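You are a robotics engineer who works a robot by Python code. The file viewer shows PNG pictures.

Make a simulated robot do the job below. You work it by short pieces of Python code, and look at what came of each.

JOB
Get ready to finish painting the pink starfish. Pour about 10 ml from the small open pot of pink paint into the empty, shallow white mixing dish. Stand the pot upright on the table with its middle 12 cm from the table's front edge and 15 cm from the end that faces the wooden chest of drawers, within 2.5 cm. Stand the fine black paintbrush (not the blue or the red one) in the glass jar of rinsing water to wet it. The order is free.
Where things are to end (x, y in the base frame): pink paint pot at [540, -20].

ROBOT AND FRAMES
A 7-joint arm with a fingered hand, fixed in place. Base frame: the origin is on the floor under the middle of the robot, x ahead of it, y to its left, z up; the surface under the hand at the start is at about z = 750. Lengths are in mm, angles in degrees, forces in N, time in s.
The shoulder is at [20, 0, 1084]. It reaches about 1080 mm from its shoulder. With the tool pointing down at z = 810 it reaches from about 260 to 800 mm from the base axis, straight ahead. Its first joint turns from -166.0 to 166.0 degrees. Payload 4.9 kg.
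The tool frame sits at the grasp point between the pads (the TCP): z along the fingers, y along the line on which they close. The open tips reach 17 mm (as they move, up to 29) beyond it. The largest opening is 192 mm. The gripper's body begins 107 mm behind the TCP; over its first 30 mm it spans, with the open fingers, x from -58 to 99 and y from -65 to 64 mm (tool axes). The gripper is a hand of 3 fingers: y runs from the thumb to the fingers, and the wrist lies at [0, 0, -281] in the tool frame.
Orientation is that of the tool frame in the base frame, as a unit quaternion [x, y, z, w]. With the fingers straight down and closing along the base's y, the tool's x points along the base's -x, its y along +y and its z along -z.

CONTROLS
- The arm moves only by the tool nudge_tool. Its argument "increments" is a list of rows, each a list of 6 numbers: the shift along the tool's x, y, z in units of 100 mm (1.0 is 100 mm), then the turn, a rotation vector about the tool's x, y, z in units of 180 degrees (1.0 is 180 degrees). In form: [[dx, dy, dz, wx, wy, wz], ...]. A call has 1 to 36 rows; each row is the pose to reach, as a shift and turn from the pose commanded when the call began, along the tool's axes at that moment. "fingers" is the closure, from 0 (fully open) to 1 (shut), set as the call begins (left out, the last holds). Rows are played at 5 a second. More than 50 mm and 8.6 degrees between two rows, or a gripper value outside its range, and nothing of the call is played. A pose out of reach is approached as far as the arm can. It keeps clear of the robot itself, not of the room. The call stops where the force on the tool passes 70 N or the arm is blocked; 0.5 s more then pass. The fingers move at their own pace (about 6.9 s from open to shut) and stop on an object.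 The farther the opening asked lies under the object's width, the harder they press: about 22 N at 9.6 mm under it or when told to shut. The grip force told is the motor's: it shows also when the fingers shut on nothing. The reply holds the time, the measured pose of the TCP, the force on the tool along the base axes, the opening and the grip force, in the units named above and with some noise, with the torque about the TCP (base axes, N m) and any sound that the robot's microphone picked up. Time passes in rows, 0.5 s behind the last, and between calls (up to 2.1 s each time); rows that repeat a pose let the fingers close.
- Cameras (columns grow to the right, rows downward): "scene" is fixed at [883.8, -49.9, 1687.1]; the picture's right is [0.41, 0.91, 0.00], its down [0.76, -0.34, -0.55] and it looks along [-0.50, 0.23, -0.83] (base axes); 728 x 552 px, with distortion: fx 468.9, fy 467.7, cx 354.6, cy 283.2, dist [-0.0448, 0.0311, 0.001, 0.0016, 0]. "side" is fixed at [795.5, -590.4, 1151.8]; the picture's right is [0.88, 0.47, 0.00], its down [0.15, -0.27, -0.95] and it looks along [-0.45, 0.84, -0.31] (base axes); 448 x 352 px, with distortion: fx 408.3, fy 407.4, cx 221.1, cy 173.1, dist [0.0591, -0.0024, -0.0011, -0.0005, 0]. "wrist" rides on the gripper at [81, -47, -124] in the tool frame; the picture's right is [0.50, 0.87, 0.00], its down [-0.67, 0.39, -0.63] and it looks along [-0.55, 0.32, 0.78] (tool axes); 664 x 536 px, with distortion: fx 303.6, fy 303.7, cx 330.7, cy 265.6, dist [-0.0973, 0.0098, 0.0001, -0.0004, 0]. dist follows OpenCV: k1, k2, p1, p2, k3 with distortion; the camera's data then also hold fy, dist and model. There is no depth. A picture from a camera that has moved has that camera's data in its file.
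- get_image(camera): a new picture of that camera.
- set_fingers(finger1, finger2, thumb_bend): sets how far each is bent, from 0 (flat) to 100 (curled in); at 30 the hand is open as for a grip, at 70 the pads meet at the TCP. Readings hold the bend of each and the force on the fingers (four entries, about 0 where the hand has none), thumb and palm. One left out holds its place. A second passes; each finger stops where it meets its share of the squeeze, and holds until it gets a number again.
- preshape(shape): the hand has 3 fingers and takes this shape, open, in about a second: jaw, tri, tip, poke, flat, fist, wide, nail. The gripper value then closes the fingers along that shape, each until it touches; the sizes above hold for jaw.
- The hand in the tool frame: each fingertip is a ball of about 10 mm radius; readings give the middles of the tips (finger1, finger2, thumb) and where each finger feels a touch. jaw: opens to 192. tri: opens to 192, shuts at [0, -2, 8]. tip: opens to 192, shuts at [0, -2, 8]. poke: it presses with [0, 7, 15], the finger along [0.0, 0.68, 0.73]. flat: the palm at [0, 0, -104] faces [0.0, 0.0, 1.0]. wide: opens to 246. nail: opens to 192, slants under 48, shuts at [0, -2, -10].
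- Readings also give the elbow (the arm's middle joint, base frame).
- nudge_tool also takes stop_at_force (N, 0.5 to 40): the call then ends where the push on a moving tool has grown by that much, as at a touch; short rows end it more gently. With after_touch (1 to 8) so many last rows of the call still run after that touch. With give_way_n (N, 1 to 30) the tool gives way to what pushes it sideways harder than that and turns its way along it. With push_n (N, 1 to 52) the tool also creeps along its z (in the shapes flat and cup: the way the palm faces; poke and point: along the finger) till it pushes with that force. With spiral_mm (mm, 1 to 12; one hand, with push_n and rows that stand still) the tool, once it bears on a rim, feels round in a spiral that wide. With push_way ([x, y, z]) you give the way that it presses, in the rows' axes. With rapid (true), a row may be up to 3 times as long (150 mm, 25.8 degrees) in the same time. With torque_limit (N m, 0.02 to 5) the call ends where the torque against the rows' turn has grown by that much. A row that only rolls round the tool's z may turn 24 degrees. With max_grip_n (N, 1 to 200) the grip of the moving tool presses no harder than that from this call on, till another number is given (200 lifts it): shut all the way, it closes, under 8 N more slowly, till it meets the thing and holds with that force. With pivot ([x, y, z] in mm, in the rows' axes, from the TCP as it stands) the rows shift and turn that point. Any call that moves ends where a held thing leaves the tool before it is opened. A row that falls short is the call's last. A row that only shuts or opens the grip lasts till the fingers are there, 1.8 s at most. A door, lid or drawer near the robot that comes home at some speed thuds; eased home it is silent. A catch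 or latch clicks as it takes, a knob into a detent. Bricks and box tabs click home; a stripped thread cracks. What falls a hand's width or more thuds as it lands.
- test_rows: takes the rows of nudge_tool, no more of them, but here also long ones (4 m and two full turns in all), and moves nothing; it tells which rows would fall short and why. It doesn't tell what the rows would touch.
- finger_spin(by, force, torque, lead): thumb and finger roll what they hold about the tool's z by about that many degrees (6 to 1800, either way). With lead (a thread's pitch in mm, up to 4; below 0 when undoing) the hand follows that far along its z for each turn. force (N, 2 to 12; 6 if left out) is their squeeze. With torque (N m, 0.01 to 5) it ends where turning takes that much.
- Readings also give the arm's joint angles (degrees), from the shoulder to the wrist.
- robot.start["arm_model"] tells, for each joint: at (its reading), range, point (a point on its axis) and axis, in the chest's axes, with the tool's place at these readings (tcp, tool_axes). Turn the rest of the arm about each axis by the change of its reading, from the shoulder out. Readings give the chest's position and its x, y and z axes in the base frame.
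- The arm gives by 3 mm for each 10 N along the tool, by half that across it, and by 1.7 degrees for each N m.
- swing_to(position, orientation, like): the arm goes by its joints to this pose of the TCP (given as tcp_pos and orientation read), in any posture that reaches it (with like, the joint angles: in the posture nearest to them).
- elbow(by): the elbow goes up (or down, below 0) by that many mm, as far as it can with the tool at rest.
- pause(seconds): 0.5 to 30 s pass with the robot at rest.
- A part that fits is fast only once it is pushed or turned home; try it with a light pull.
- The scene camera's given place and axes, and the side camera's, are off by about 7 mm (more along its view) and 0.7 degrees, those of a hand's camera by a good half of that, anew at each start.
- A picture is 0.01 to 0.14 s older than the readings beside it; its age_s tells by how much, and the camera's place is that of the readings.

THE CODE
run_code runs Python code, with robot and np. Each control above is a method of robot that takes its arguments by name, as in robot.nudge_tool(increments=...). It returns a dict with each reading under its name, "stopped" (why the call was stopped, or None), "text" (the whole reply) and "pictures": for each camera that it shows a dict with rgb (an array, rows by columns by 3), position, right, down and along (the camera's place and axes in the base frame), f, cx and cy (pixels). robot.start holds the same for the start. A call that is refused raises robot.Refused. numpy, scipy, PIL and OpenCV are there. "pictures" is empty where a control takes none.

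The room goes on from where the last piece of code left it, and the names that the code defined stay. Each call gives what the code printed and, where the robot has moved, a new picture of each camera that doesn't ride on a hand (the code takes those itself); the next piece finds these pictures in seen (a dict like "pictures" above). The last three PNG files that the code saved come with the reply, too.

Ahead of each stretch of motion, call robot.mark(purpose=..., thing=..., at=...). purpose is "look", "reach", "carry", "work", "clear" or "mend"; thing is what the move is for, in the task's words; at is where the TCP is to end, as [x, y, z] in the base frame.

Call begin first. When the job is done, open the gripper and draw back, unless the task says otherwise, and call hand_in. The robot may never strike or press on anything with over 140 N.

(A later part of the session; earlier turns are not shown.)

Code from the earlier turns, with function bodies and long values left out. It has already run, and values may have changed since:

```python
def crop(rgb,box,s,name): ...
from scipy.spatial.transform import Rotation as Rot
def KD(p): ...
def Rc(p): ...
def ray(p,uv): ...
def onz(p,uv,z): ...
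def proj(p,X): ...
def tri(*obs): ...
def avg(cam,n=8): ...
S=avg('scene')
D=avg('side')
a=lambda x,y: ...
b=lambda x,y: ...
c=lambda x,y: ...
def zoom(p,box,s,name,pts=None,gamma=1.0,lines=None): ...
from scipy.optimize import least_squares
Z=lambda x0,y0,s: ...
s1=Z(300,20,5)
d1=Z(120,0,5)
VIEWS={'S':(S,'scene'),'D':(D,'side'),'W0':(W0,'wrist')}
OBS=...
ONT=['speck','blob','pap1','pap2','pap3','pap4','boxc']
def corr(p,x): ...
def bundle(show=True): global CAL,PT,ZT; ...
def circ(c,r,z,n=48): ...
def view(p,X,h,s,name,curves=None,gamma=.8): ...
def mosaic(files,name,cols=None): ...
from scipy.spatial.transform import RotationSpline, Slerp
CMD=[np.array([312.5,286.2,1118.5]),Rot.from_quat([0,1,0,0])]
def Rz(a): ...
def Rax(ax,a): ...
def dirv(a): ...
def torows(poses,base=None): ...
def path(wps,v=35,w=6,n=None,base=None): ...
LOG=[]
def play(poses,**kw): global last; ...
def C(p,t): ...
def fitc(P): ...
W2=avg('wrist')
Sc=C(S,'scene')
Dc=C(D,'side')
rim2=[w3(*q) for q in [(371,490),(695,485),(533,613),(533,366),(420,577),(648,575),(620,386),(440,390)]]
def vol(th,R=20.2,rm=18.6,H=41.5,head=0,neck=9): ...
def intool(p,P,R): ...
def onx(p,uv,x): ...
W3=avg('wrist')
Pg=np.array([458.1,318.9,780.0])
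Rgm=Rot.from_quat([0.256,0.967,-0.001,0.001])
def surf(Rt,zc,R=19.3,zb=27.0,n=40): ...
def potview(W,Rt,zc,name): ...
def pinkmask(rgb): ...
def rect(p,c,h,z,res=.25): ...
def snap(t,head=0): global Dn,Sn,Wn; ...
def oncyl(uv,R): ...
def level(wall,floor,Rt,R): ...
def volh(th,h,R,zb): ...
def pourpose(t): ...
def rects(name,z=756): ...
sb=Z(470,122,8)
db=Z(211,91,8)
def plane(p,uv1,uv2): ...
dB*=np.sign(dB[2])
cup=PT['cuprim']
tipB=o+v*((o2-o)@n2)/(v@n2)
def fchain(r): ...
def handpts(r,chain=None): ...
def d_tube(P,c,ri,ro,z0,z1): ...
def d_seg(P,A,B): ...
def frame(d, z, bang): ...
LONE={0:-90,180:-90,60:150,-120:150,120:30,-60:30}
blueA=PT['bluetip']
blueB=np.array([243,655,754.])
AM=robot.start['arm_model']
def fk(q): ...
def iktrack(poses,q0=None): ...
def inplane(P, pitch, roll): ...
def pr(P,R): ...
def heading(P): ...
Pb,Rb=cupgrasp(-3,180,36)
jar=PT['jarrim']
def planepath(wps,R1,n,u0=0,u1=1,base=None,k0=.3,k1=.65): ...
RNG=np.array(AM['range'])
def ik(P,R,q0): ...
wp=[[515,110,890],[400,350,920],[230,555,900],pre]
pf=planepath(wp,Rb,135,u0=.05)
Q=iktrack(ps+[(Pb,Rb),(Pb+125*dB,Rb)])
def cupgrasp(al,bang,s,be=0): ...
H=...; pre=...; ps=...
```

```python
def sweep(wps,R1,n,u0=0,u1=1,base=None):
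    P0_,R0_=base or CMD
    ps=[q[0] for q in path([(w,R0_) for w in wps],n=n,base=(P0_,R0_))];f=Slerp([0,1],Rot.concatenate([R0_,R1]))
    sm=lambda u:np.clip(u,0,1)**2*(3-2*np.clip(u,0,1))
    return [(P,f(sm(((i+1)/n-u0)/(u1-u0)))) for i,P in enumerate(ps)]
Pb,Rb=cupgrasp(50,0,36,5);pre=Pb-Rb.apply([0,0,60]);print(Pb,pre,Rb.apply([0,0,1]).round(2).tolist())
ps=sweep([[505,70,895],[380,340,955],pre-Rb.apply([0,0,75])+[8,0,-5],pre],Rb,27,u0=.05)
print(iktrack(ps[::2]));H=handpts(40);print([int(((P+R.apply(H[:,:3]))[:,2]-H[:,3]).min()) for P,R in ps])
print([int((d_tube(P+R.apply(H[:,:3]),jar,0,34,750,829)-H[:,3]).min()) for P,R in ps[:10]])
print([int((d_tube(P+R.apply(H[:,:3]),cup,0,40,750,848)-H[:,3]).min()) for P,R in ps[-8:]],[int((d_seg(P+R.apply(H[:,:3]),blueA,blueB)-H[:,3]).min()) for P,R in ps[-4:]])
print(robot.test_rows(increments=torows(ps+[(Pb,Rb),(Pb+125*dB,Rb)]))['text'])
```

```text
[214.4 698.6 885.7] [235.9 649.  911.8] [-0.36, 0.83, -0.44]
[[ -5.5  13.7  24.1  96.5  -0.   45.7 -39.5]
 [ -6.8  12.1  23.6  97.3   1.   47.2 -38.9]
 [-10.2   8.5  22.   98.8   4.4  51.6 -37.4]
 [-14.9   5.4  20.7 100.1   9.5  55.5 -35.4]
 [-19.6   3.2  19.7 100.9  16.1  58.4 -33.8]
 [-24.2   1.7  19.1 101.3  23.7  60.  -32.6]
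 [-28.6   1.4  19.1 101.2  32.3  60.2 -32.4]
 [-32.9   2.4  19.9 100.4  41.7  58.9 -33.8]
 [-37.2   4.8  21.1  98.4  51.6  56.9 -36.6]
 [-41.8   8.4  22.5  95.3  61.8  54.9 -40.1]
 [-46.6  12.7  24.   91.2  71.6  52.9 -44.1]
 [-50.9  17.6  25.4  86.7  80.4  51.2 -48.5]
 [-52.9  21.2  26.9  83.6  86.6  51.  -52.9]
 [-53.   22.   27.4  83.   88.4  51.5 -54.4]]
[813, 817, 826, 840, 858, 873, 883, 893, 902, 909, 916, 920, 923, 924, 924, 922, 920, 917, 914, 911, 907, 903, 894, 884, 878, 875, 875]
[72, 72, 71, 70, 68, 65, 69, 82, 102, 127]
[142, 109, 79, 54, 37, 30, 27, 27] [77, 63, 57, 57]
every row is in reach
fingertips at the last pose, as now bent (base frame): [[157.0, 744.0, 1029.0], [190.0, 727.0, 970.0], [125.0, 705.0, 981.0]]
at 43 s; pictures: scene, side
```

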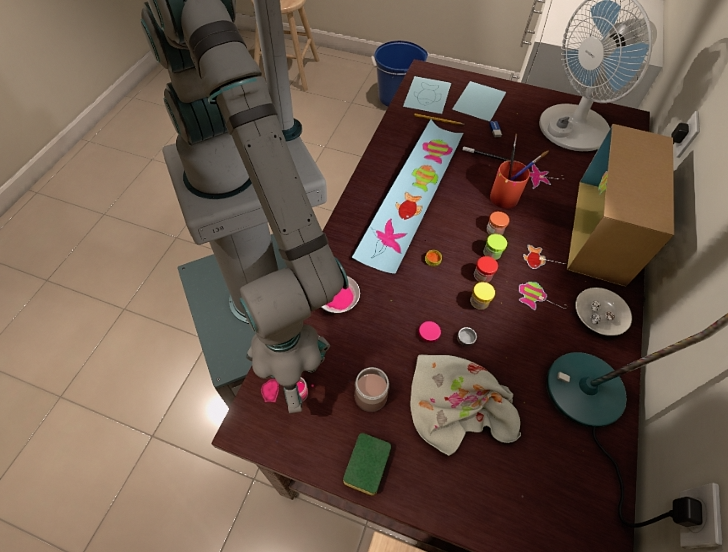

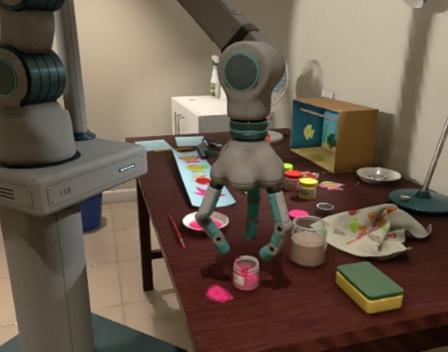

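```python
robot.mark(purpose='reach',thing='fine black paintbrush',at=Pb.tolist())
r=play(ps,fingers=0.76)
W7=avg('wrist');S7=avg('scene');D7=avg('side')
zoom(W7,(0,0,664,536),1.8,'a.png')
print(view(C(W7,'wrist'),tipB-dB*50,90,6,'b.png',[[tipB-dB*s for s in range(0,100,12)],circ(cup,39,847.6,36),[blueA]]))
```

```text
time: 49.8
tcp_pos: [235.4, 648.2, 912.5]
orientation: [0.339, 0.777, 0.362, -0.387]
force: [0.6, 0.0, -0.5]
wrist_torque: [-0.03, 0.01, 0.02]
finger_gap: 45.6
finger_force: 0.1
shape: jaw
bend: [61.0, 61.0, 61.0]
finger forces: [0.1, 0.0, 0.0, 0.0, 0.0, 0.0]
fingertips: [[27.6, 16.0, 8.2], [-27.5, 15.7, 6.7], [-0.9, -33.2, 8.6]]
joint angles: [-53.0, 21.0, 28.8, 82.1, 87.9, 51.5, -53.8]
elbow: [158.5, 183.3, 1340.1]
joints allow a turn about the tool's z of: [230.0, -120.0]
chest position: [-0.1, 0.2, 1083.6]
chest axes: [[1.0, 0.0, 0.0], [0.0, 1.0, -0.0001], [0.0, 0.0001, 1.0]]
rows 27 err [-0.5 -0.8  0.7] 0.19
(np.int64(226), np.int64(111), 6)
at 50 s; pictures: scene, side, a.png, b.png
```

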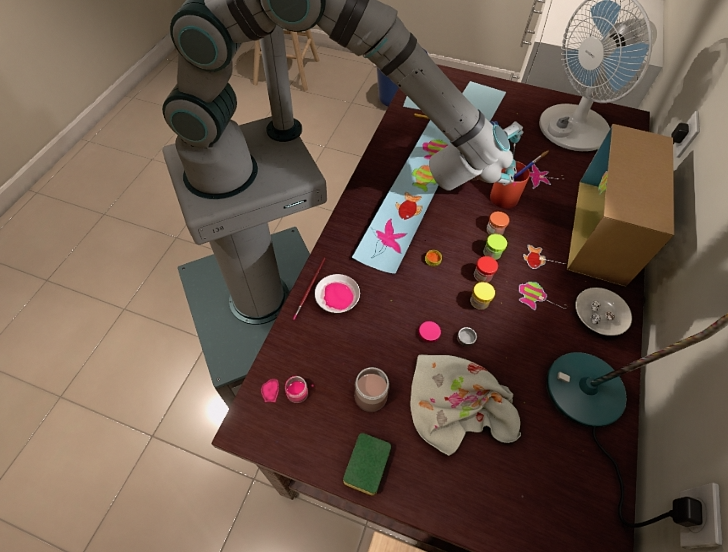

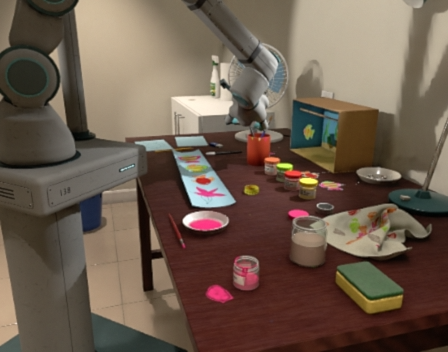

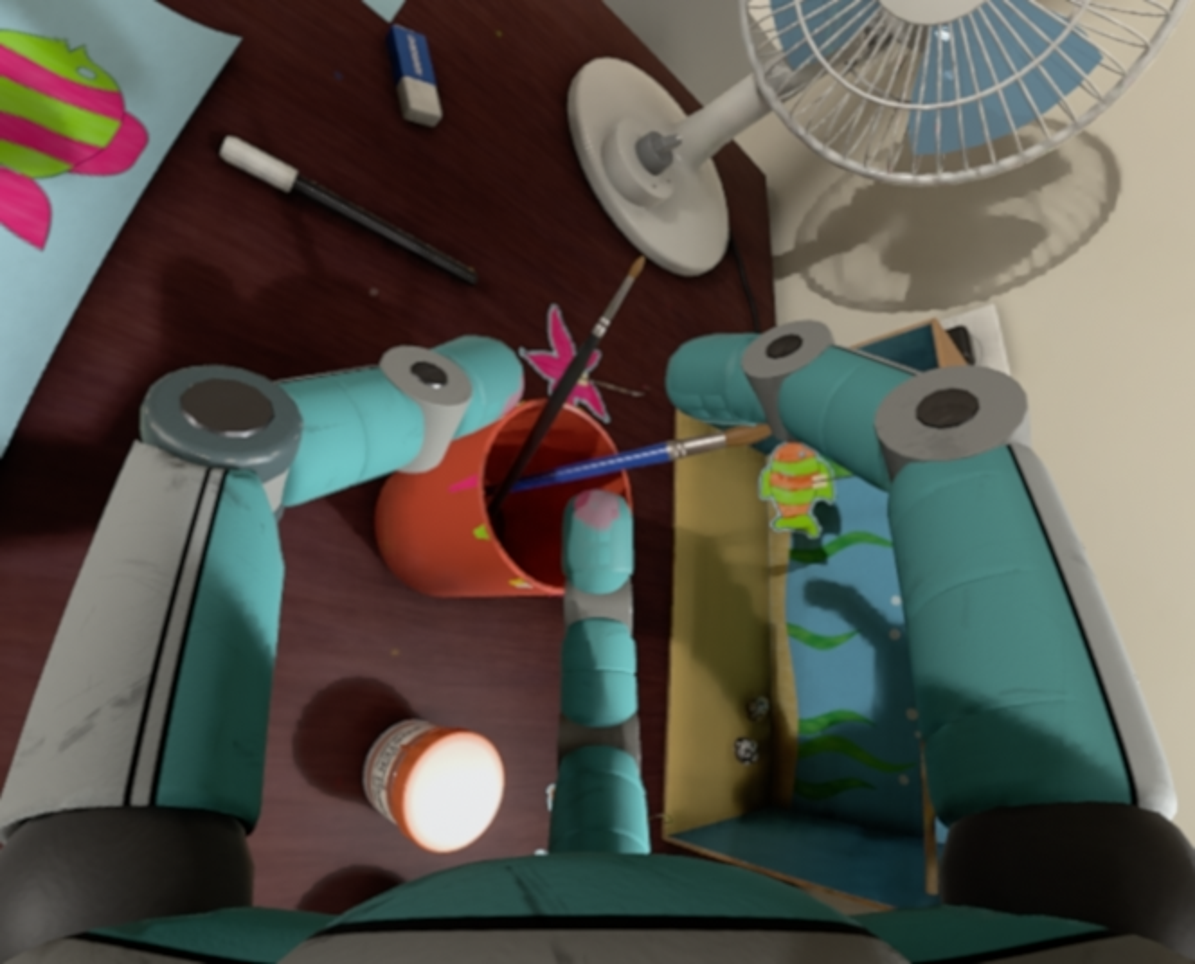

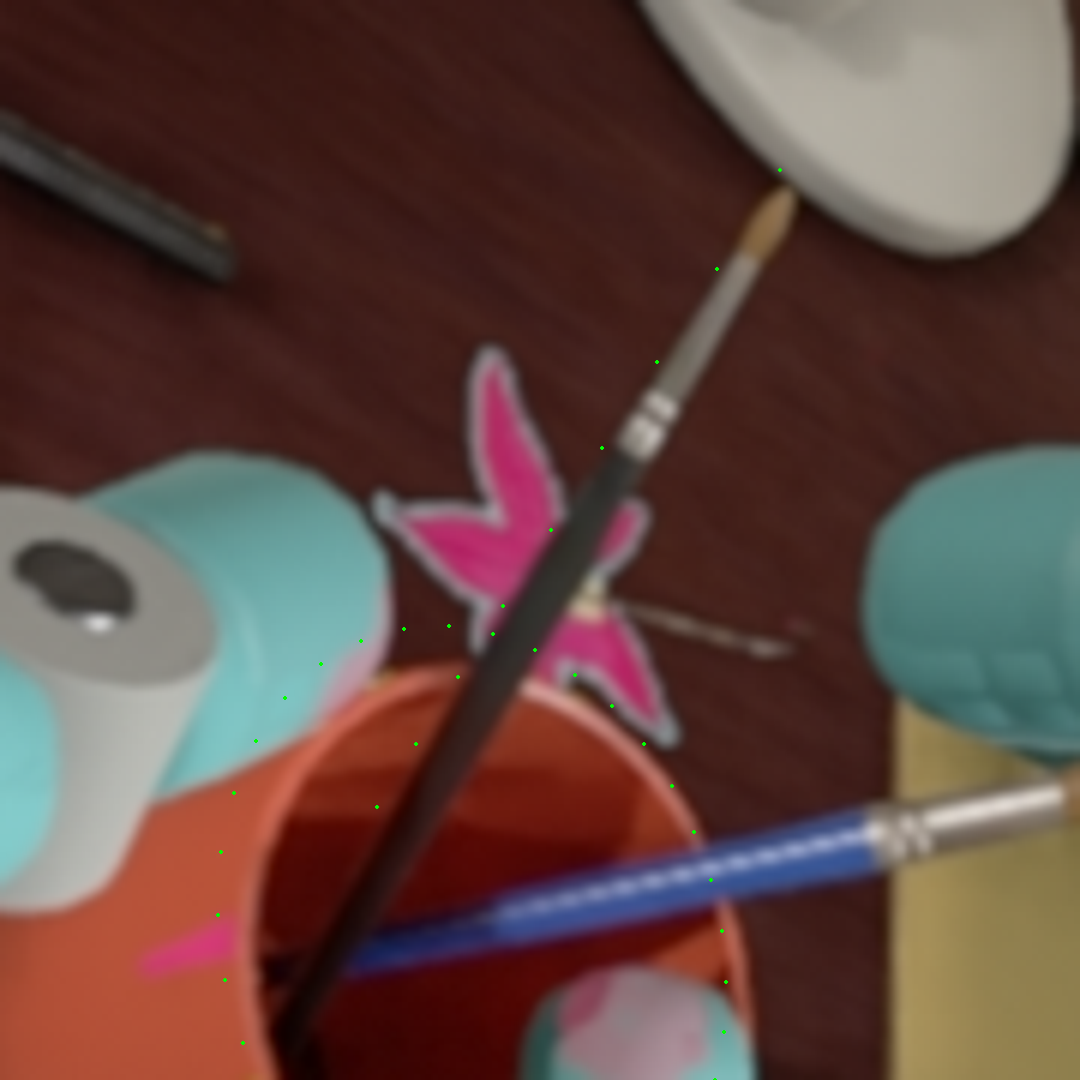

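```python
VIEWS['W7']=(W7,'wrist');f18=Z(0,0,1.8);w7=Z(226,111,6)
us,vs=np.round(proj(Sc,[240,700,870])[0]).astype(int);s10=Z(us-36,vs-36,10)
us,vs=np.round(proj(Dc,[240,700,870])[0]).astype(int);d10=Z(us-36-72,vs-36,10)
OBS['blacktip']={'S':s10(332,104),'W7':w7(791,188)}
OBS['blackfer']={'S':s10(313,243),'D':d10(1002,312),'W7':w7(633,452)}
OBS['bluefer']={'S':s10(503,393),'D':d10(1174,349),'W7':w7(872,839)}
OBS['bluetip']['W7']=f18(772,430)
OBS['pencap']['W7']=f18(258,163);OBS['pap2']['W7']=f18(389,23);OBS['orange']['W7']=f18(454,789);OBS['drip']['W7']=f18(519,584);OBS['boxc']['W7']=f18(664,835)
OBS['star1']={'S':s10(503,657),'W7':w7(379,497)};OBS['star2']={'S':s10(677,617),'W7':w7(677,742)}
OBS['sp2']={'S':s10(66,420),'W7':f18(374,292)};OBS['sp3']={'S':a(586,68),'W7':f18(499,33)};ONT+=['sp2','sp3']
OBS['stripE']={'S':s1(819,565),'W7':f18(242,37),'D':d1(393,746)}
del OBS['star1']
VIEWS['W3']=(W3,'wrist')
for n,uv in {'stripL':f18(537,158),'stripR':f18(739,318),'redend':f18(312,107),'speck':f18(697,470),'pinklid':f18(796,595),'orange':f18(1047,132),'green':f18(1029,238),'red':f18(997,337),'boxc':f18(1027,326)}.items(): OBS[n]['W3']=uv
bundle(True)
```

```text
{'scene': [-5.48, 3.46, -1.24, 0.8, -0.62, 0.14], 'side': [2.33, -0.22, 2.1, -0.44, 0.02, -0.04], 'wrist': [1.78, 1.05, 9.67, -0.04, 0.27, -0.32]} 750.0022235293601 61.49775587597995
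blacktip [195.2 711.1 913.9] [('S', [0.0, -0.1]), ('W7', [-0.0, 0.0])]
bluetip [278.1 749.7 909.1] [('S', [-0.2, 0.6]), ('D', [0.1, -0.3]), ('W7', [0.0, -0.1])]
cuprim [254.9 687.4 846.8] [('S', [0.1, 0.2]), ('D', [-0.2, -0.1])]
potrim [460.  320.8 792.9] [('S', [1.2, -0.6]), ('D', [0.8, 0.2]), ('W0', [-0.0, 1.2]), ('W1', [-0.4, -0.4])]
dish [358.3 149.9 764.2] [('S', [-0.2, -0.1]), ('D', [-0.1, 0.0]), ('W0', [0.1, 0.2])]
jarrim [606.2 116.8 825.7] [('S', [-0.2, -0.4]), ('D', [-0.1, 0.5]), ('W0', [-0.0, 0.5])]
redtip [376.5  35.  753. ] [('S', [-0.5, 0.4]), ('D', [0.5, -0.3]), ('W0', [0.2, -0.3])]
redend [243.9 166.2 752. ] [('S', [0.2, -0.4]), ('D', [-0.5, 0.3]), ('W0', [-0.2, -1.7]), ('W3', [0.4, 0.3])]
pinklid [529.5 299.3 759.2] [('S', [0.1, 0.4]), ('D', [0.0, 0.8]), ('W0', [0.4, 0.1]), ('W1', [-0.4, -0.1]), ('W3', [0.6, -0.2])]
yellow [506.9 445.7 795.5] [('S', [-0.2, 0.1]), ('D', [-0.2, 0.1]), ('W0', [0.1, 0.3])]
red [448.1 492.8 795.3] [('S', [-0.1, 0.1]), ('D', [-0.0, 0.0]), ('W0', [0.2, -0.1]), ('W3', [0.0, 0.1])]
green [400.9 550.9 796.4] [('S', [-0.3, -0.1]), ('D', [-0.3, 0.2]), ('W0', [0.1, 0.6]), ('W3', [-0.1, -0.0])]
orange [342.3 597.9 796.1] [('S', [-0.2, 0.2]), ('D', [-0.1, 0.5]), ('W0', [-0.0, 0.0]), ('W7', [-0.1, -0.2]), ('W3', [0.4, 0.2])]
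stripR [361.8 300.4 757.4] [('S', [0.1, 0.1]), ('D', [0.2, -0.3]), ('W0', [0.8, -0.5]), ('W1', [-0.0, -0.1]), ('W3', [0.0, 0.6])]
stripL [275.8 224.1 760.3] [('S', [-0.2, 0.1]), ('D', [0.2, -0.6]), ('W0', [0.3, -0.1]), ('W3', [-0.1, 0.1])]
speck [420.2 259.5 749.9] [('S', [0.1, 0.1]), ('D', [-0.1, -0.1]), ('W0', [-0.1, -0.3]), ('W1', [-1.2, -0.6]), ('W2', [0.8, 0.2]), ('W3', [0.3, 0.3])]
tin [575.7 366.2 764.3] [('S', [0.2, 0.0]), ('D', [0.1, -0.5]), ('W0', [0.0, 0.2]), ('W1', [-0.9, -0.0]), ('W2', [0.4, -0.2])]
blob [510.8 -67.4 749.7] [('S', [0.3, -0.3]), ('D', [-0.1, -0.1]), ('W0', [-0.4, 0.2])]
eye [208.8 414.4 749.5] [('S', [-0.2, 0.1]), ('W0', [0.1, 0.1])]
eye2 [ 84.7 554.6 753.5] [('S', [-0.2, 0.2]), ('W0', [0.1, 0.1])]
pencap [ 59.6 693.9 758.5] [('S', [-0.0, -0.6]), ('D', [0.1, -0.0]), ('W0', [0.2, -0.2]), ('W7', [0.0, 0.3])]
drip [275.3 647.4 846.6] [('S', [-0.5, 0.2]), ('D', [-0.2, -0.2]), ('W0', [-0.3, 0.1]), ('W7', [0.1, -0.1])]
pap1 [-129.5  754.6  750.2] [('S', [-0.4, -0.3]), ('D', [0.6, -0.1])]
pap2 [-28.8 830.4 750.3] [('S', [0.4, 0.7]), ('D', [-0.3, -0.2]), ('W7', [-0.0, -0.1])]
pap3 [-134.2  964.9  750.4] [('S', [0.2, 0.0]), ('D', [-0.2, 0.3])]
pap4 [-233.8  888.1  750.4] [('S', [-0.1, -0.2]), ('D', [0.2, 0.3])]
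clothc [568.6 251.1 754.2] [('S', [1.3, 0.1]), ('W0', [0.0, -0.1]), ('W1', [-1.3, -0.5]), ('W2', [0.5, 0.3])]
switch [743.1 490.3 777.4] [('S', [-0.2, 0.1]), ('D', [0.1, -0.1]), ('W0', [-0.1, 0.0]), ('W1', [0.1, -0.0])]
boxc [518.5 692.1 751.1] [('S', [0.3, 0.1]), ('D', [-0.4, 0.1]), ('W0', [-0.2, 0.3]), ('W7', [-0.1, -0.1]), ('W3', [-0.6, -0.2])]
bspeck [514.7 391.8 750.3] [('W1', [-1.0, 0.2]), ('W2', [0.7, -0.2])]
blackfer [210.6 706.  884.5] [('S', [0.4, -0.5]), ('D', [0.1, -0.2]), ('W7', [-0.2, 0.1])]
bluefer [267.5 726.6 873.2] [('S', [0.1, -0.0]), ('D', [0.2, -0.2]), ('W7', [-0.1, 0.0])]
star2 [269.4 832.5 753. ] [('S', [0.0, -0.0]), ('W7', [-0.0, 0.0])]
sp2 [134.  720.2 750.4] [('S', [-0.1, 0.3]), ('W7', [0.1, -0.1])]
sp3 [-27.1 932.6 750.4] [('S', [0.3, 0.1]), ('W7', [-0.1, -0.0])]
stripE [ -8.2 720.1 760.3] [('S', [-0.0, -0.5]), ('W7', [-0.0, 0.1]), ('D', [-0.0, 0.1])]
S [-0.8  0.3]
S [-0.9 -0.2]
S [-0.3 -0.1]
D [-0.4  0.1]
D [ 0.2 -0.1]
at 50 s; pictures: none, as the robot has not moved
```

```python
Sc=C(S,'scene');Dc=C(D,'side');W7c=C(W7,'wrist')
WT=intool(C(W2,'wrist'),Pg,Rgm);print(WT['position'],fitc([onz(WT,q,-15.5) for q in rim2]))
pl=[plane(Sc,sb(370,93),sb(319,450)),plane(Dc,db(1006-720,206),db(1057-720,362)),plane(W7c,w7(791,188),w7(291,1025))]
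for i,j in ((0,1),(0,2),(1,2)):
    d=np.cross(pl[i][1],pl[j][1]);print(i,j,round(np.linalg.norm(d),2),(d/np.linalg.norm(d)*np.sign(d[2])).round(3).tolist())
d=PT['blacktip']-PT['blackfer'];print(np.linalg.norm(d),(d/np.linalg.norm(d)).round(3).tolist())
cr=[w7(*q) for q in [(440,665),(340,712),(270,820),(240,960),(257,1070),(560,690),(650,765),(735,920),(752,1030)]]+[f18(520,586),f18(555,596)]
for z in (845,847,849): print(z,fitc([onz(W7c,q,z) for q in cr]))
print(fitc([onz(W7c,f18(*q),750.5) for q in [(375,525),(381,490),(385,565),(410,591)]]))
```

```text
[  75.5  -41.  -117.1] (array([0.4, 2.2]), np.float64(20.19))
0 1 0.38 [-0.435, 0.169, 0.884]
0 2 0.51 [-0.468, 0.203, 0.86]
1 2 0.14 [-0.491, 0.332, 0.805]
33.607125118991966 [-0.459, 0.153, 0.875]
845 (array([261.6, 687.8]), np.float64(40.9))
847 (array([261. , 686.2]), np.float64(40.42))
849 (array([260.4, 684.5]), np.float64(39.94))
(array([260.8, 686.2]), np.float64(41.1))
at 50 s; pictures: none, as the robot has not moved
```

```python
tipB=PT['blacktip'];dB=np.array([-0.466,0.198,0.862]);dB/=np.linalg.norm(dB);cup=np.array([260,686.3,847.5]);blueA=PT['bluetip'];blueB=blueA+(PT['bluefer']-blueA)*4
q=onz(W7c,w7(492,690),847);print(q,(q-tipB)-dB*((q-tipB)@dB))
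Pb,Rb=cupgrasp(50,0,39,5);print(Pb)
Pin=Pb+Rb.apply([0,2,0])
for r_ in (14,32):
    H=handpts(r_);X=np.vstack([Pin+Rb.apply(H[:,:3]-[0,0,k]) for k in (0,10,20,30)]);rr=np.tile(H[:,3],4);print(r_,(d_tube(X,cup,37,40.5,750,848)-rr).min(),(d_seg(X,blueA,blueB)-rr-4).min(),(d_seg(X,tipB,tipB-100*dB)-rr-2.5).min())
```

```text
[228.1 705.4 847. ] [-1.6  9.  -2.9]
[219.3 698.9 885.3]
14 10.610527028171191 18.062985455858357 -4.7839063659694965
32 7.765476410597685 6.546172551882485 9.882264945298857
at 50 s; pictures: none, as the robot has not moved
```

```python
Pb,Rb=cupgrasp(46,0,38,5);Pin=Pb+Rb.apply([0,1.5,1])
for r_ in (14,32):
    H=handpts(r_);X=np.vstack([Pin+Rb.apply(H[:,:3]-[0,0,k]) for k in (0,10,20,30)]);rr=np.tile(H[:,3],4);print(r_,(d_tube(X,cup,37,40.5,750,848)-rr).min(),(d_seg(X,blueA,blueB)-rr-4).min())
r=play(path([(Pin,Rb)],n=8))
W8=avg('wrist');S8=avg('scene');D8=avg('side')
W8c=C(W8,'wrist')
print(view(W8c,Pin+Rb.apply([0,0,8]),130,4.5,'a.png',[[tipB-dB*s for s in range(0,100,12)],circ(cup,40.4,847.5,36),[blueA]]))
```

```text
14 10.356226407808549 19.743474902104015
32 7.58060714620532 7.991388746958563
time: 51.9
tcp_pos: [219.6, 698.3, 887.0]
orientation: [0.359, 0.767, 0.395, -0.355]
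force: [-0.7, 0.2, 0.2]
wrist_torque: [0.03, 0.0, 0.0]
finger_gap: 45.6
finger_force: 0.2
shape: jaw
bend: [61.0, 61.0, 61.0]
finger forces: [0.1, 0.0, 0.0, 0.0, 0.0, 0.1]
fingertips: [[27.6, 16.0, 8.2], [-27.5, 15.7, 6.7], [-0.9, -33.2, 8.6]]
joint angles: [-58.1, 24.3, 30.7, 78.3, 97.4, 43.1, -59.6]
elbow: [149.4, 207.6, 1318.1]
joints allow a turn about the tool's z of: [230.0, -120.0]
chest position: [-0.1, 0.2, 1083.6]
chest axes: [[1.0, 0.0, 0.0], [0.0, 1.0, -0.0001], [0.0, 0.0001, 1.0]]
rows 8 err [ 0.1 -1.8  0.8] 0.26
(np.int64(197), np.int64(110), 4.5)
at 52 s; pictures: scene, side, a.png
```

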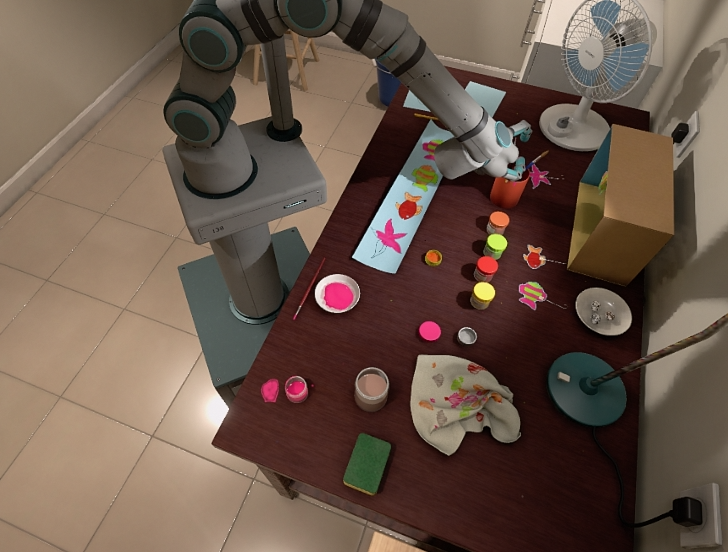

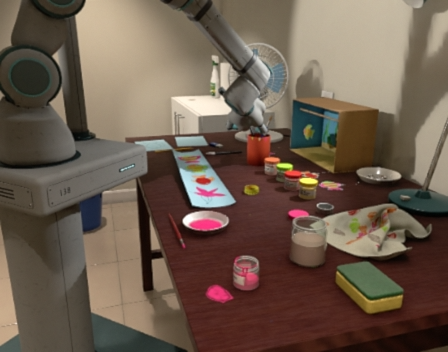

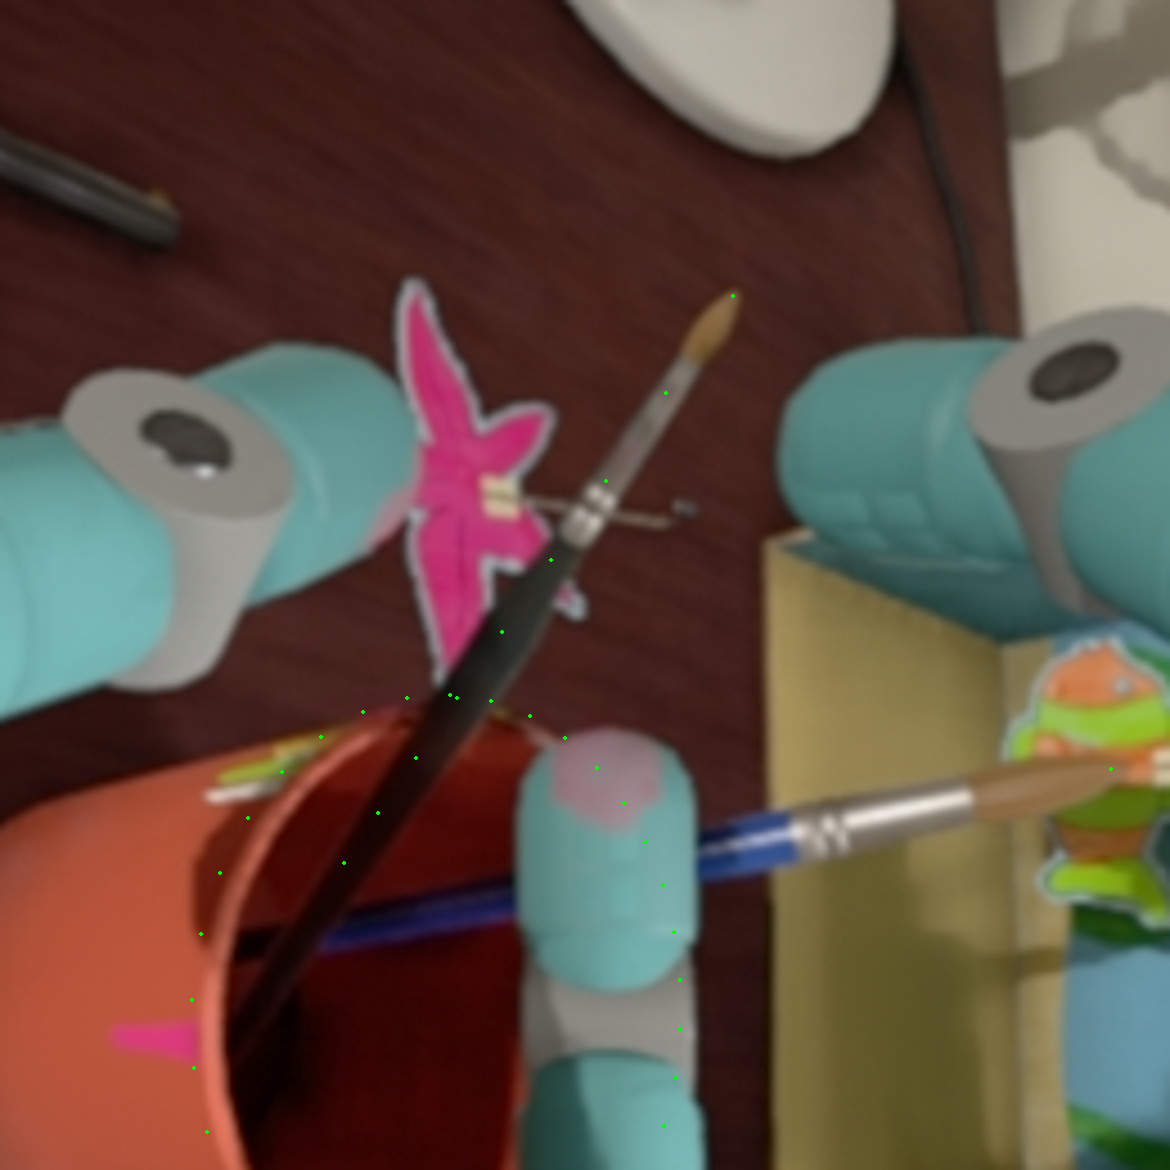

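```python
w8=Z(197,110,4.5);Pm=np.array(last['tcp_pos']);Rm=Rot.from_quat(last['orientation'])
T=lambda X:Rm.inv().apply(X-Pm)
for n,q7,q8 in [('blacktip',(791,188),(737,291)),('bris',(750,255),(694,359)),('blackfer',(633,452),(573,541)),('bluefer',(872,839),(794,835))]:
    X,e=tri((W7c,w7(*q7)),(W8c,w8(*q8)));print(n,X,e,T(X), T(PT[n]) if n in PT else '')
print('pink drip',tri((W7c,w7(138,967)),(W8c,w8(110,1035))),tri((Sc,s10(310,628)),(W8c,w8(110,1035))))
cr8=[w8(*q) for q in [(400,706),(320,745),(250,835),(205,980),(205,1100),(222,1165),(560,735)]]
for z in (845,847,849,851): print(z,fitc([onz(W7c,q,z) for q in cr]),fitc([onz(W8c,q,z) for q in cr8]))
view(C(D8,'side'),Pm,40,12,'a.png',[Pm+Rm.apply(last['fingertips'])])
```

```text
blacktip [195.1 712.4 913.4] [0.3, 0.3] [37.7 -5.1  7.1] [37.7 -5.4  5.7]
bris [198.9 709.4 907.6] [0.3, 0.3] [30.2 -5.3  6. ] 
blackfer [210.7 704.1 886.6] [0.3, 0.3] [ 5.6 -5.1  7.5] [ 4.4 -5.1 10.1]
bluefer [267.8 727.5 872.7] [0.2, 0.2] [-27.5  47.7  18.8] [-27.3  47.1  17.9]
pink drip (array([234.8, 653.8, 828. ]), [0.5, 0.5]) (array([257.2, 682.3, 792.2]), [17.0, 17.0])
845 (array([261.6, 687.8]), np.float64(40.9)) (array([262.8, 688.2]), np.float64(41.34))
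847 (array([261. , 686.2]), np.float64(40.42)) (array([261.6, 687. ]), np.float64(40.76))
849 (array([260.4, 684.5]), np.float64(39.94)) (array([260.4, 685.8]), np.float64(40.17))
851 (array([259.8, 682.9]), np.float64(39.46)) (array([259.2, 684.6]), np.float64(39.58))
at 52 s; pictures: a.png
```

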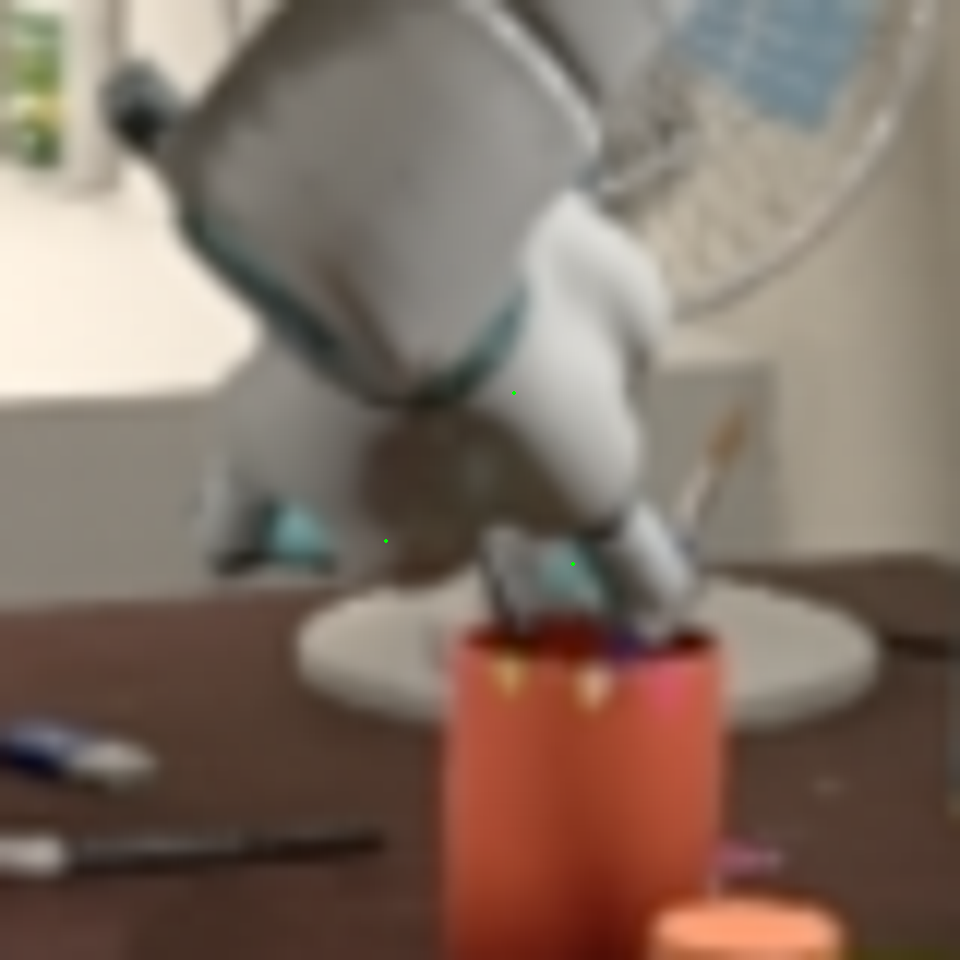

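```python
Pc=CMD[0]+Rb.apply([0,-.5,2.5])
r=play([((CMD[0]+Pc)/2,Rb),(Pc,Rb)]+[(Pc,Rb)]*7,fingers=1.0,max_grip_n=8)
W9=avg('wrist',4);zoom(W9,(197,110,457,370),4.5,'a.png')
```

```text
time: 54.2
tcp_pos: [217.9, 702.0, 884.1]
orientation: [0.359, 0.768, 0.394, -0.355]
force: [0.7, 0.6, 0.1]
mean force: [0.15, -0.09, -0.03]
wrist_torque: [0.0, 0.04, 0.04]
finger_gap: 0.0
finger_force: 7.9
shape: jaw
bend: [70.0, 69.0, 70.0]
finger forces: [0.2, 0.1, 0.1, 0.0, 0.1, 0.0]
fingertips: [[6.4, 5.4, 9.0], [-9.1, 5.2, 7.6], [-0.1, -9.0, 9.1]]
joint angles: [-58.4, 24.8, 30.8, 77.8, 97.7, 42.9, -59.7]
elbow: [149.5, 211.6, 1319.9]
joints allow a turn about the tool's z of: [230.0, -120.0]
chest position: [-0.1, 0.2, 1083.6]
chest axes: [[1.0, 0.0, 0.0], [0.0, 1.0, -0.0001], [0.0, 0.0001, 1.0]]
rows 9 err [-0.5  0.  -0.8] 0.3
at 54 s; pictures: scene, side, a.png
```

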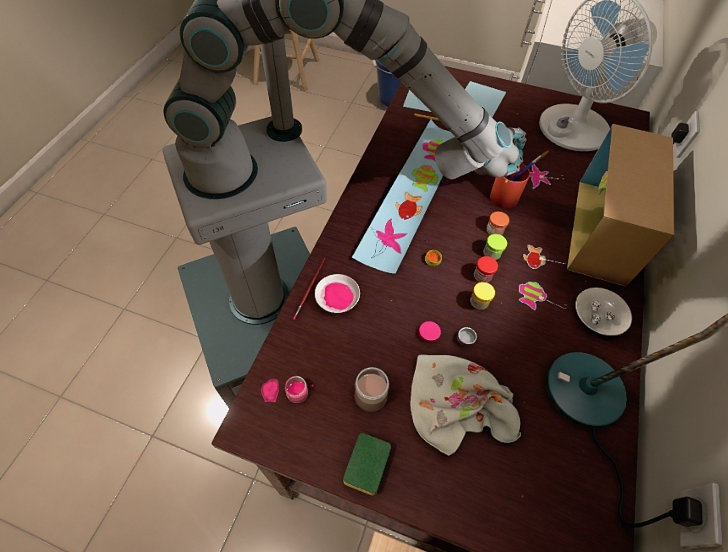

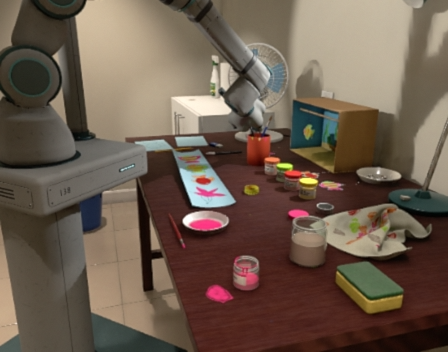

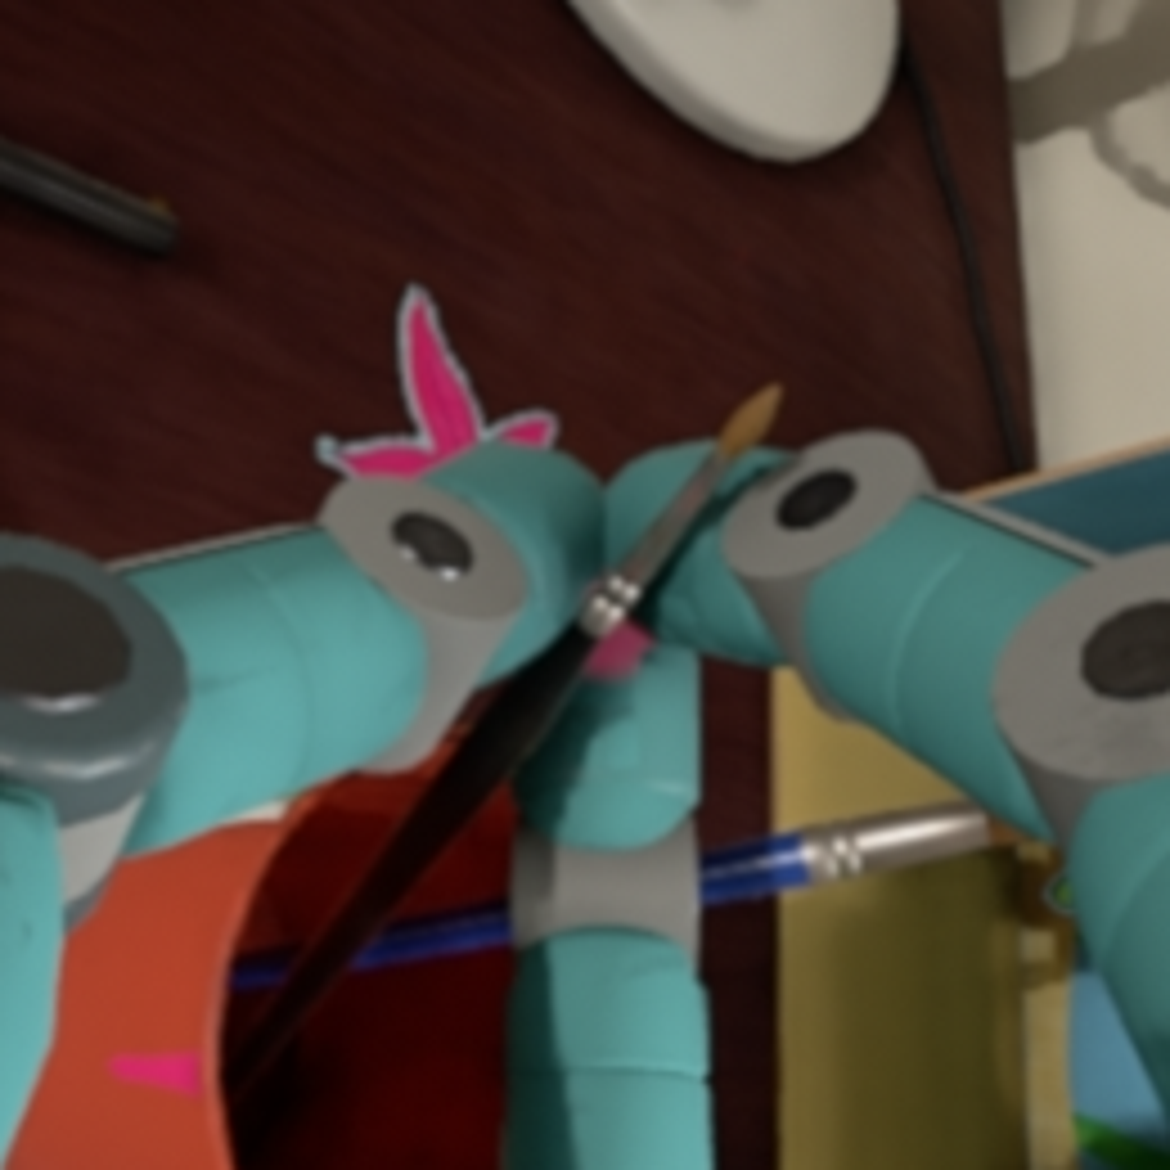

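```python
for n,q,x in [('tip',(779,383),37.7),('fer',(594,630),5.3),('mid',(400,880),-50)]: print(n,onx(WT,w8(*q),x))
print('overlap',onx(WT,w8(605,520),3.3),onx(WT,w8(605,484),3.3))
P9=np.array(last['tcp_pos']);R9=Rot.from_quat(last['orientation'])
for X in ([195.1,712.4,913.4],[210.7,704.1,886.6],PT['blackfer']): print(R9.inv().apply(np.array(X)-P9))
q=dict(WT);q['rgb']=W9['rgb']
def ball(c,r,p=WT):
    v=np.array(c)-p['position'];v/=np.linalg.norm(v);a_=np.cross(v,[0,0,1]);a_/=np.linalg.norm(a_);b_=np.cross(v,a_)
    return [c+r*(np.cos(t)*a_+np.sin(t)*b_) for t in np.linspace(0,6.28,30)]+[c]
view(q,[0,0,8],70,5,'t0.bmp',[ball(np.array(c_),8) for c_ in last['fingertips']])
q['rgb']=W8['rgb'];view(q,[0,0,8],88,4,'t1.bmp',[ball(np.array(c_),8) for c_ in LOG[-2]['fingertips']]);mosaic(['t0.bmp','t1.bmp'],'a.png')
```

```text
tip [37.7 -2.3 -9.9]
fer [ 5.3 -2.2 -7. ]
mid [-50.   -0.1   5.4]
overlap [ 3.3  0.2 18.6] [ 3.3  0.2 26.8]
[38.3 -4.2  2.1]
[ 6.2 -4.2  2.6]
[ 5.  -4.2  5.2]
at 54 s; pictures: a.png
```

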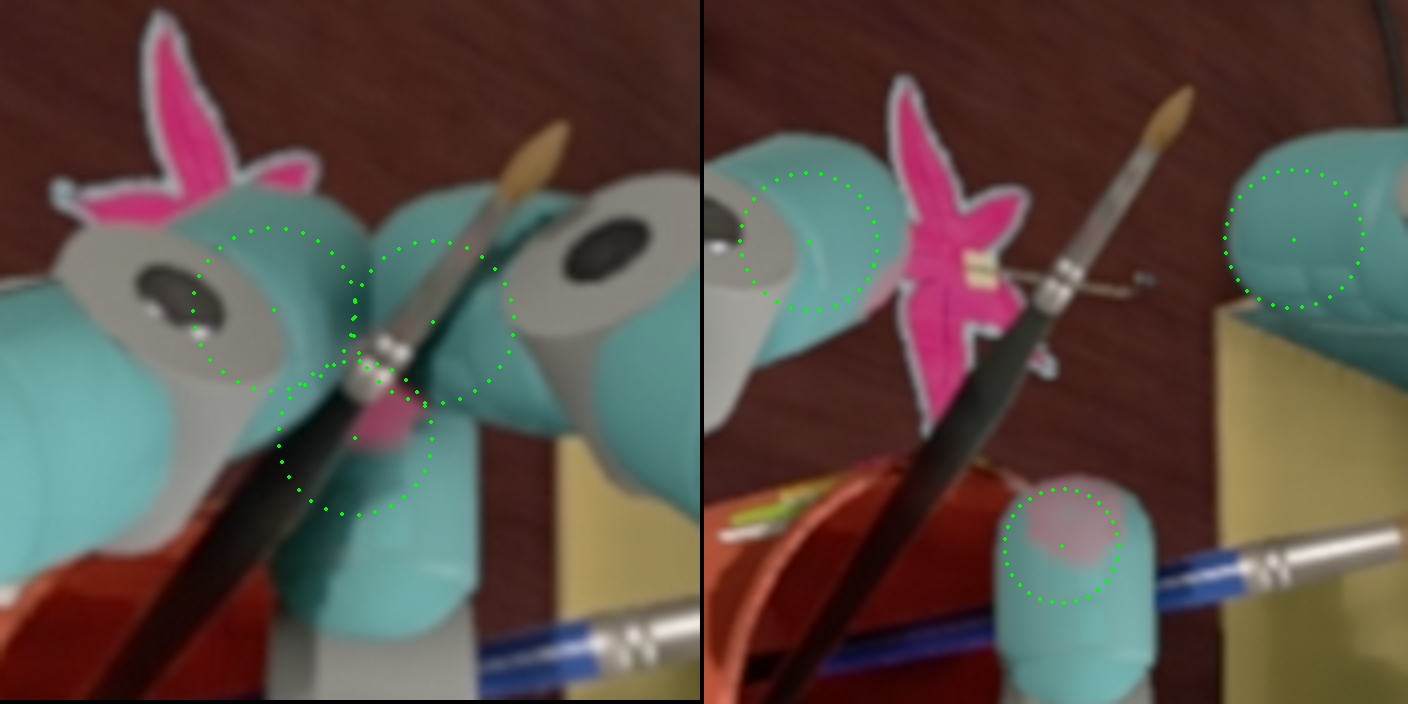

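```python
Pn=CMD[0]+Rb.apply([0,-1.5,-5.5])
robot.mark(purpose='mend',thing='fine black paintbrush',at=Pn.tolist())
r=play([tuple(CMD)]*2+path([(Pn,Rb)],n=4),fingers=0.87)
W10=avg('wrist',6);zoom(W10,(197,110,457,370),4.5,'a.png',pts=proj(C(W10,'wrist'),[[195.1,712.4,913.4],[210.7,704.1,886.6]]))
```

```text
time: 56.2
tcp_pos: [218.0, 696.5, 885.3]
orientation: [0.359, 0.768, 0.394, -0.355]
force: [-0.8, -0.7, -0.2]
wrist_torque: [-0.03, 0.0, -0.06]
finger_gap: 25.3
finger_force: 0.0
shape: jaw
bend: [65.0, 65.0, 65.0]
finger forces: [0.0, 0.0, 0.0, 0.0, 0.0, 0.0]
fingertips: [[19.1, 10.8, 8.3], [-18.8, 11.1, 6.7], [0.0, -21.6, 8.2]]
joint angles: [-58.1, 23.9, 31.0, 78.7, 97.7, 43.1, -60.0]
elbow: [148.9, 208.0, 1320.8]
joints allow a turn about the tool's z of: [230.0, -120.0]
chest position: [-0.1, 0.2, 1083.6]
chest axes: [[1.0, 0.0, 0.0], [0.0, 1.0, -0.0001], [0.0, 0.0001, 1.0]]
rows 6 err [-0.6 -0.1 -1.5] 0.3
at 56 s; pictures: scene, side, a.png
```

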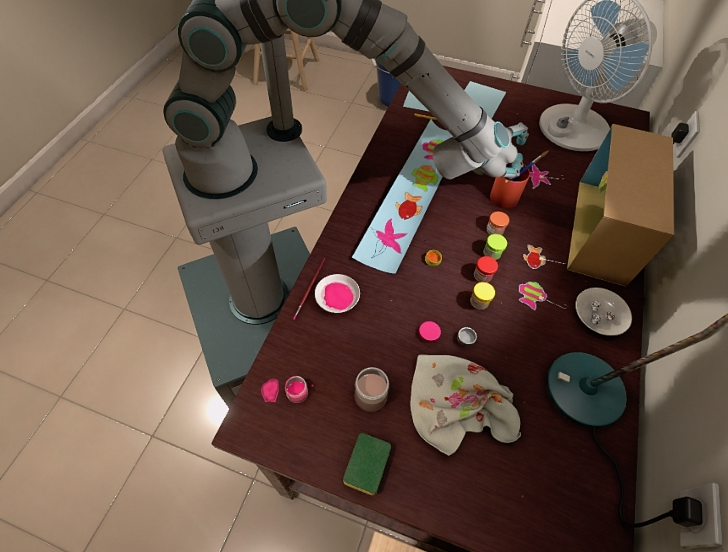

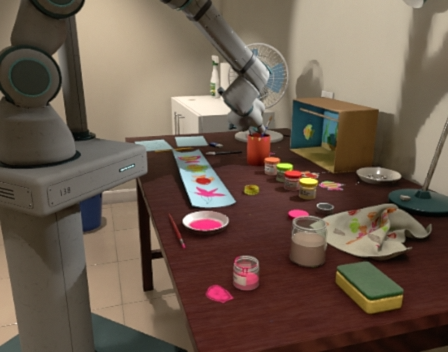

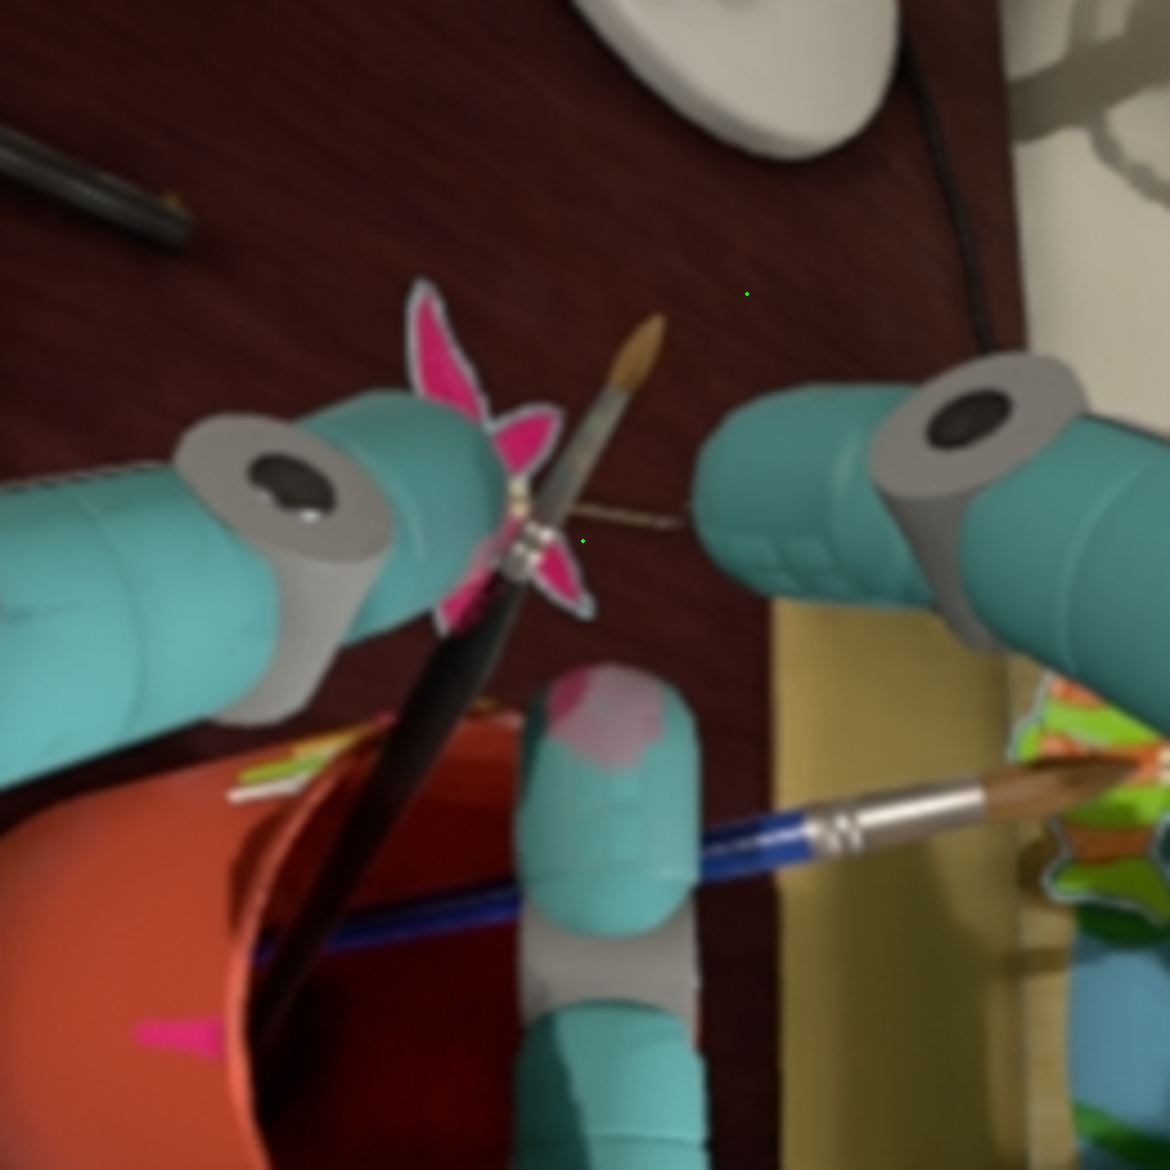

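```python
W10b=avg('wrist',6);W10c=C(W10b,'wrist');Pm=np.array(last['tcp_pos']);Rm=Rot.from_quat(last['orientation'])
tip0=np.array([195.1,711.8,913.6]);E=tip0-dB*183
def onsph(p,uv,c,r):
    o,v=ray(p,uv);b_=(o-c)@v;return o+v*(-b_-np.sqrt(b_*b_-((o-c)@(o-c)-r*r)))
for nm,p,qs in [('W8',W8c,[(737,291),(694,359),(573,541)]),('W10',W10c,[(661,314),(621,387),(515,576)])]:
    for q,s in zip(qs,(0,8.3,33)):
        X=onsph(p,w8(*q),E,183-s);print(nm,X,T(X))
    X=onsph(p,w8(*qs[0]),E,183);d=(X-E)/183;c_=E+d*(849-E[2])/d[2];print('rim r',np.linalg.norm(c_[:2]-[260.4,685.3]),'dir in tool',Rm.inv().apply(d).round(3).tolist())
zoom(W10b,(257,160,397,300),8,'a.png',gamma=.7)
```

```text
W8 [195.2 712.9 913.4] [38.9 -2.1  7.8]
W8 [199.3 711.7 906.3] [30.7 -1.7  8.8]
W8 [211.2 705.7 885.4] [ 5.9 -1.6  9.7]
rim r 32.82376405437568 dir in tool [0.997, 0.003, -0.079]
W10 [191.5 697.7 914.2] [ 37.3 -11.4  -4.7]
W10 [195.8 696.8 907.2] [ 29.1 -10.6  -3.5]
W10 [208.6 693.1 886.3] [ 4.5 -8.9 -0.9]
rim r 32.45240786305629 dir in tool [0.988, -0.048, -0.147]
at 56 s; pictures: a.png
```

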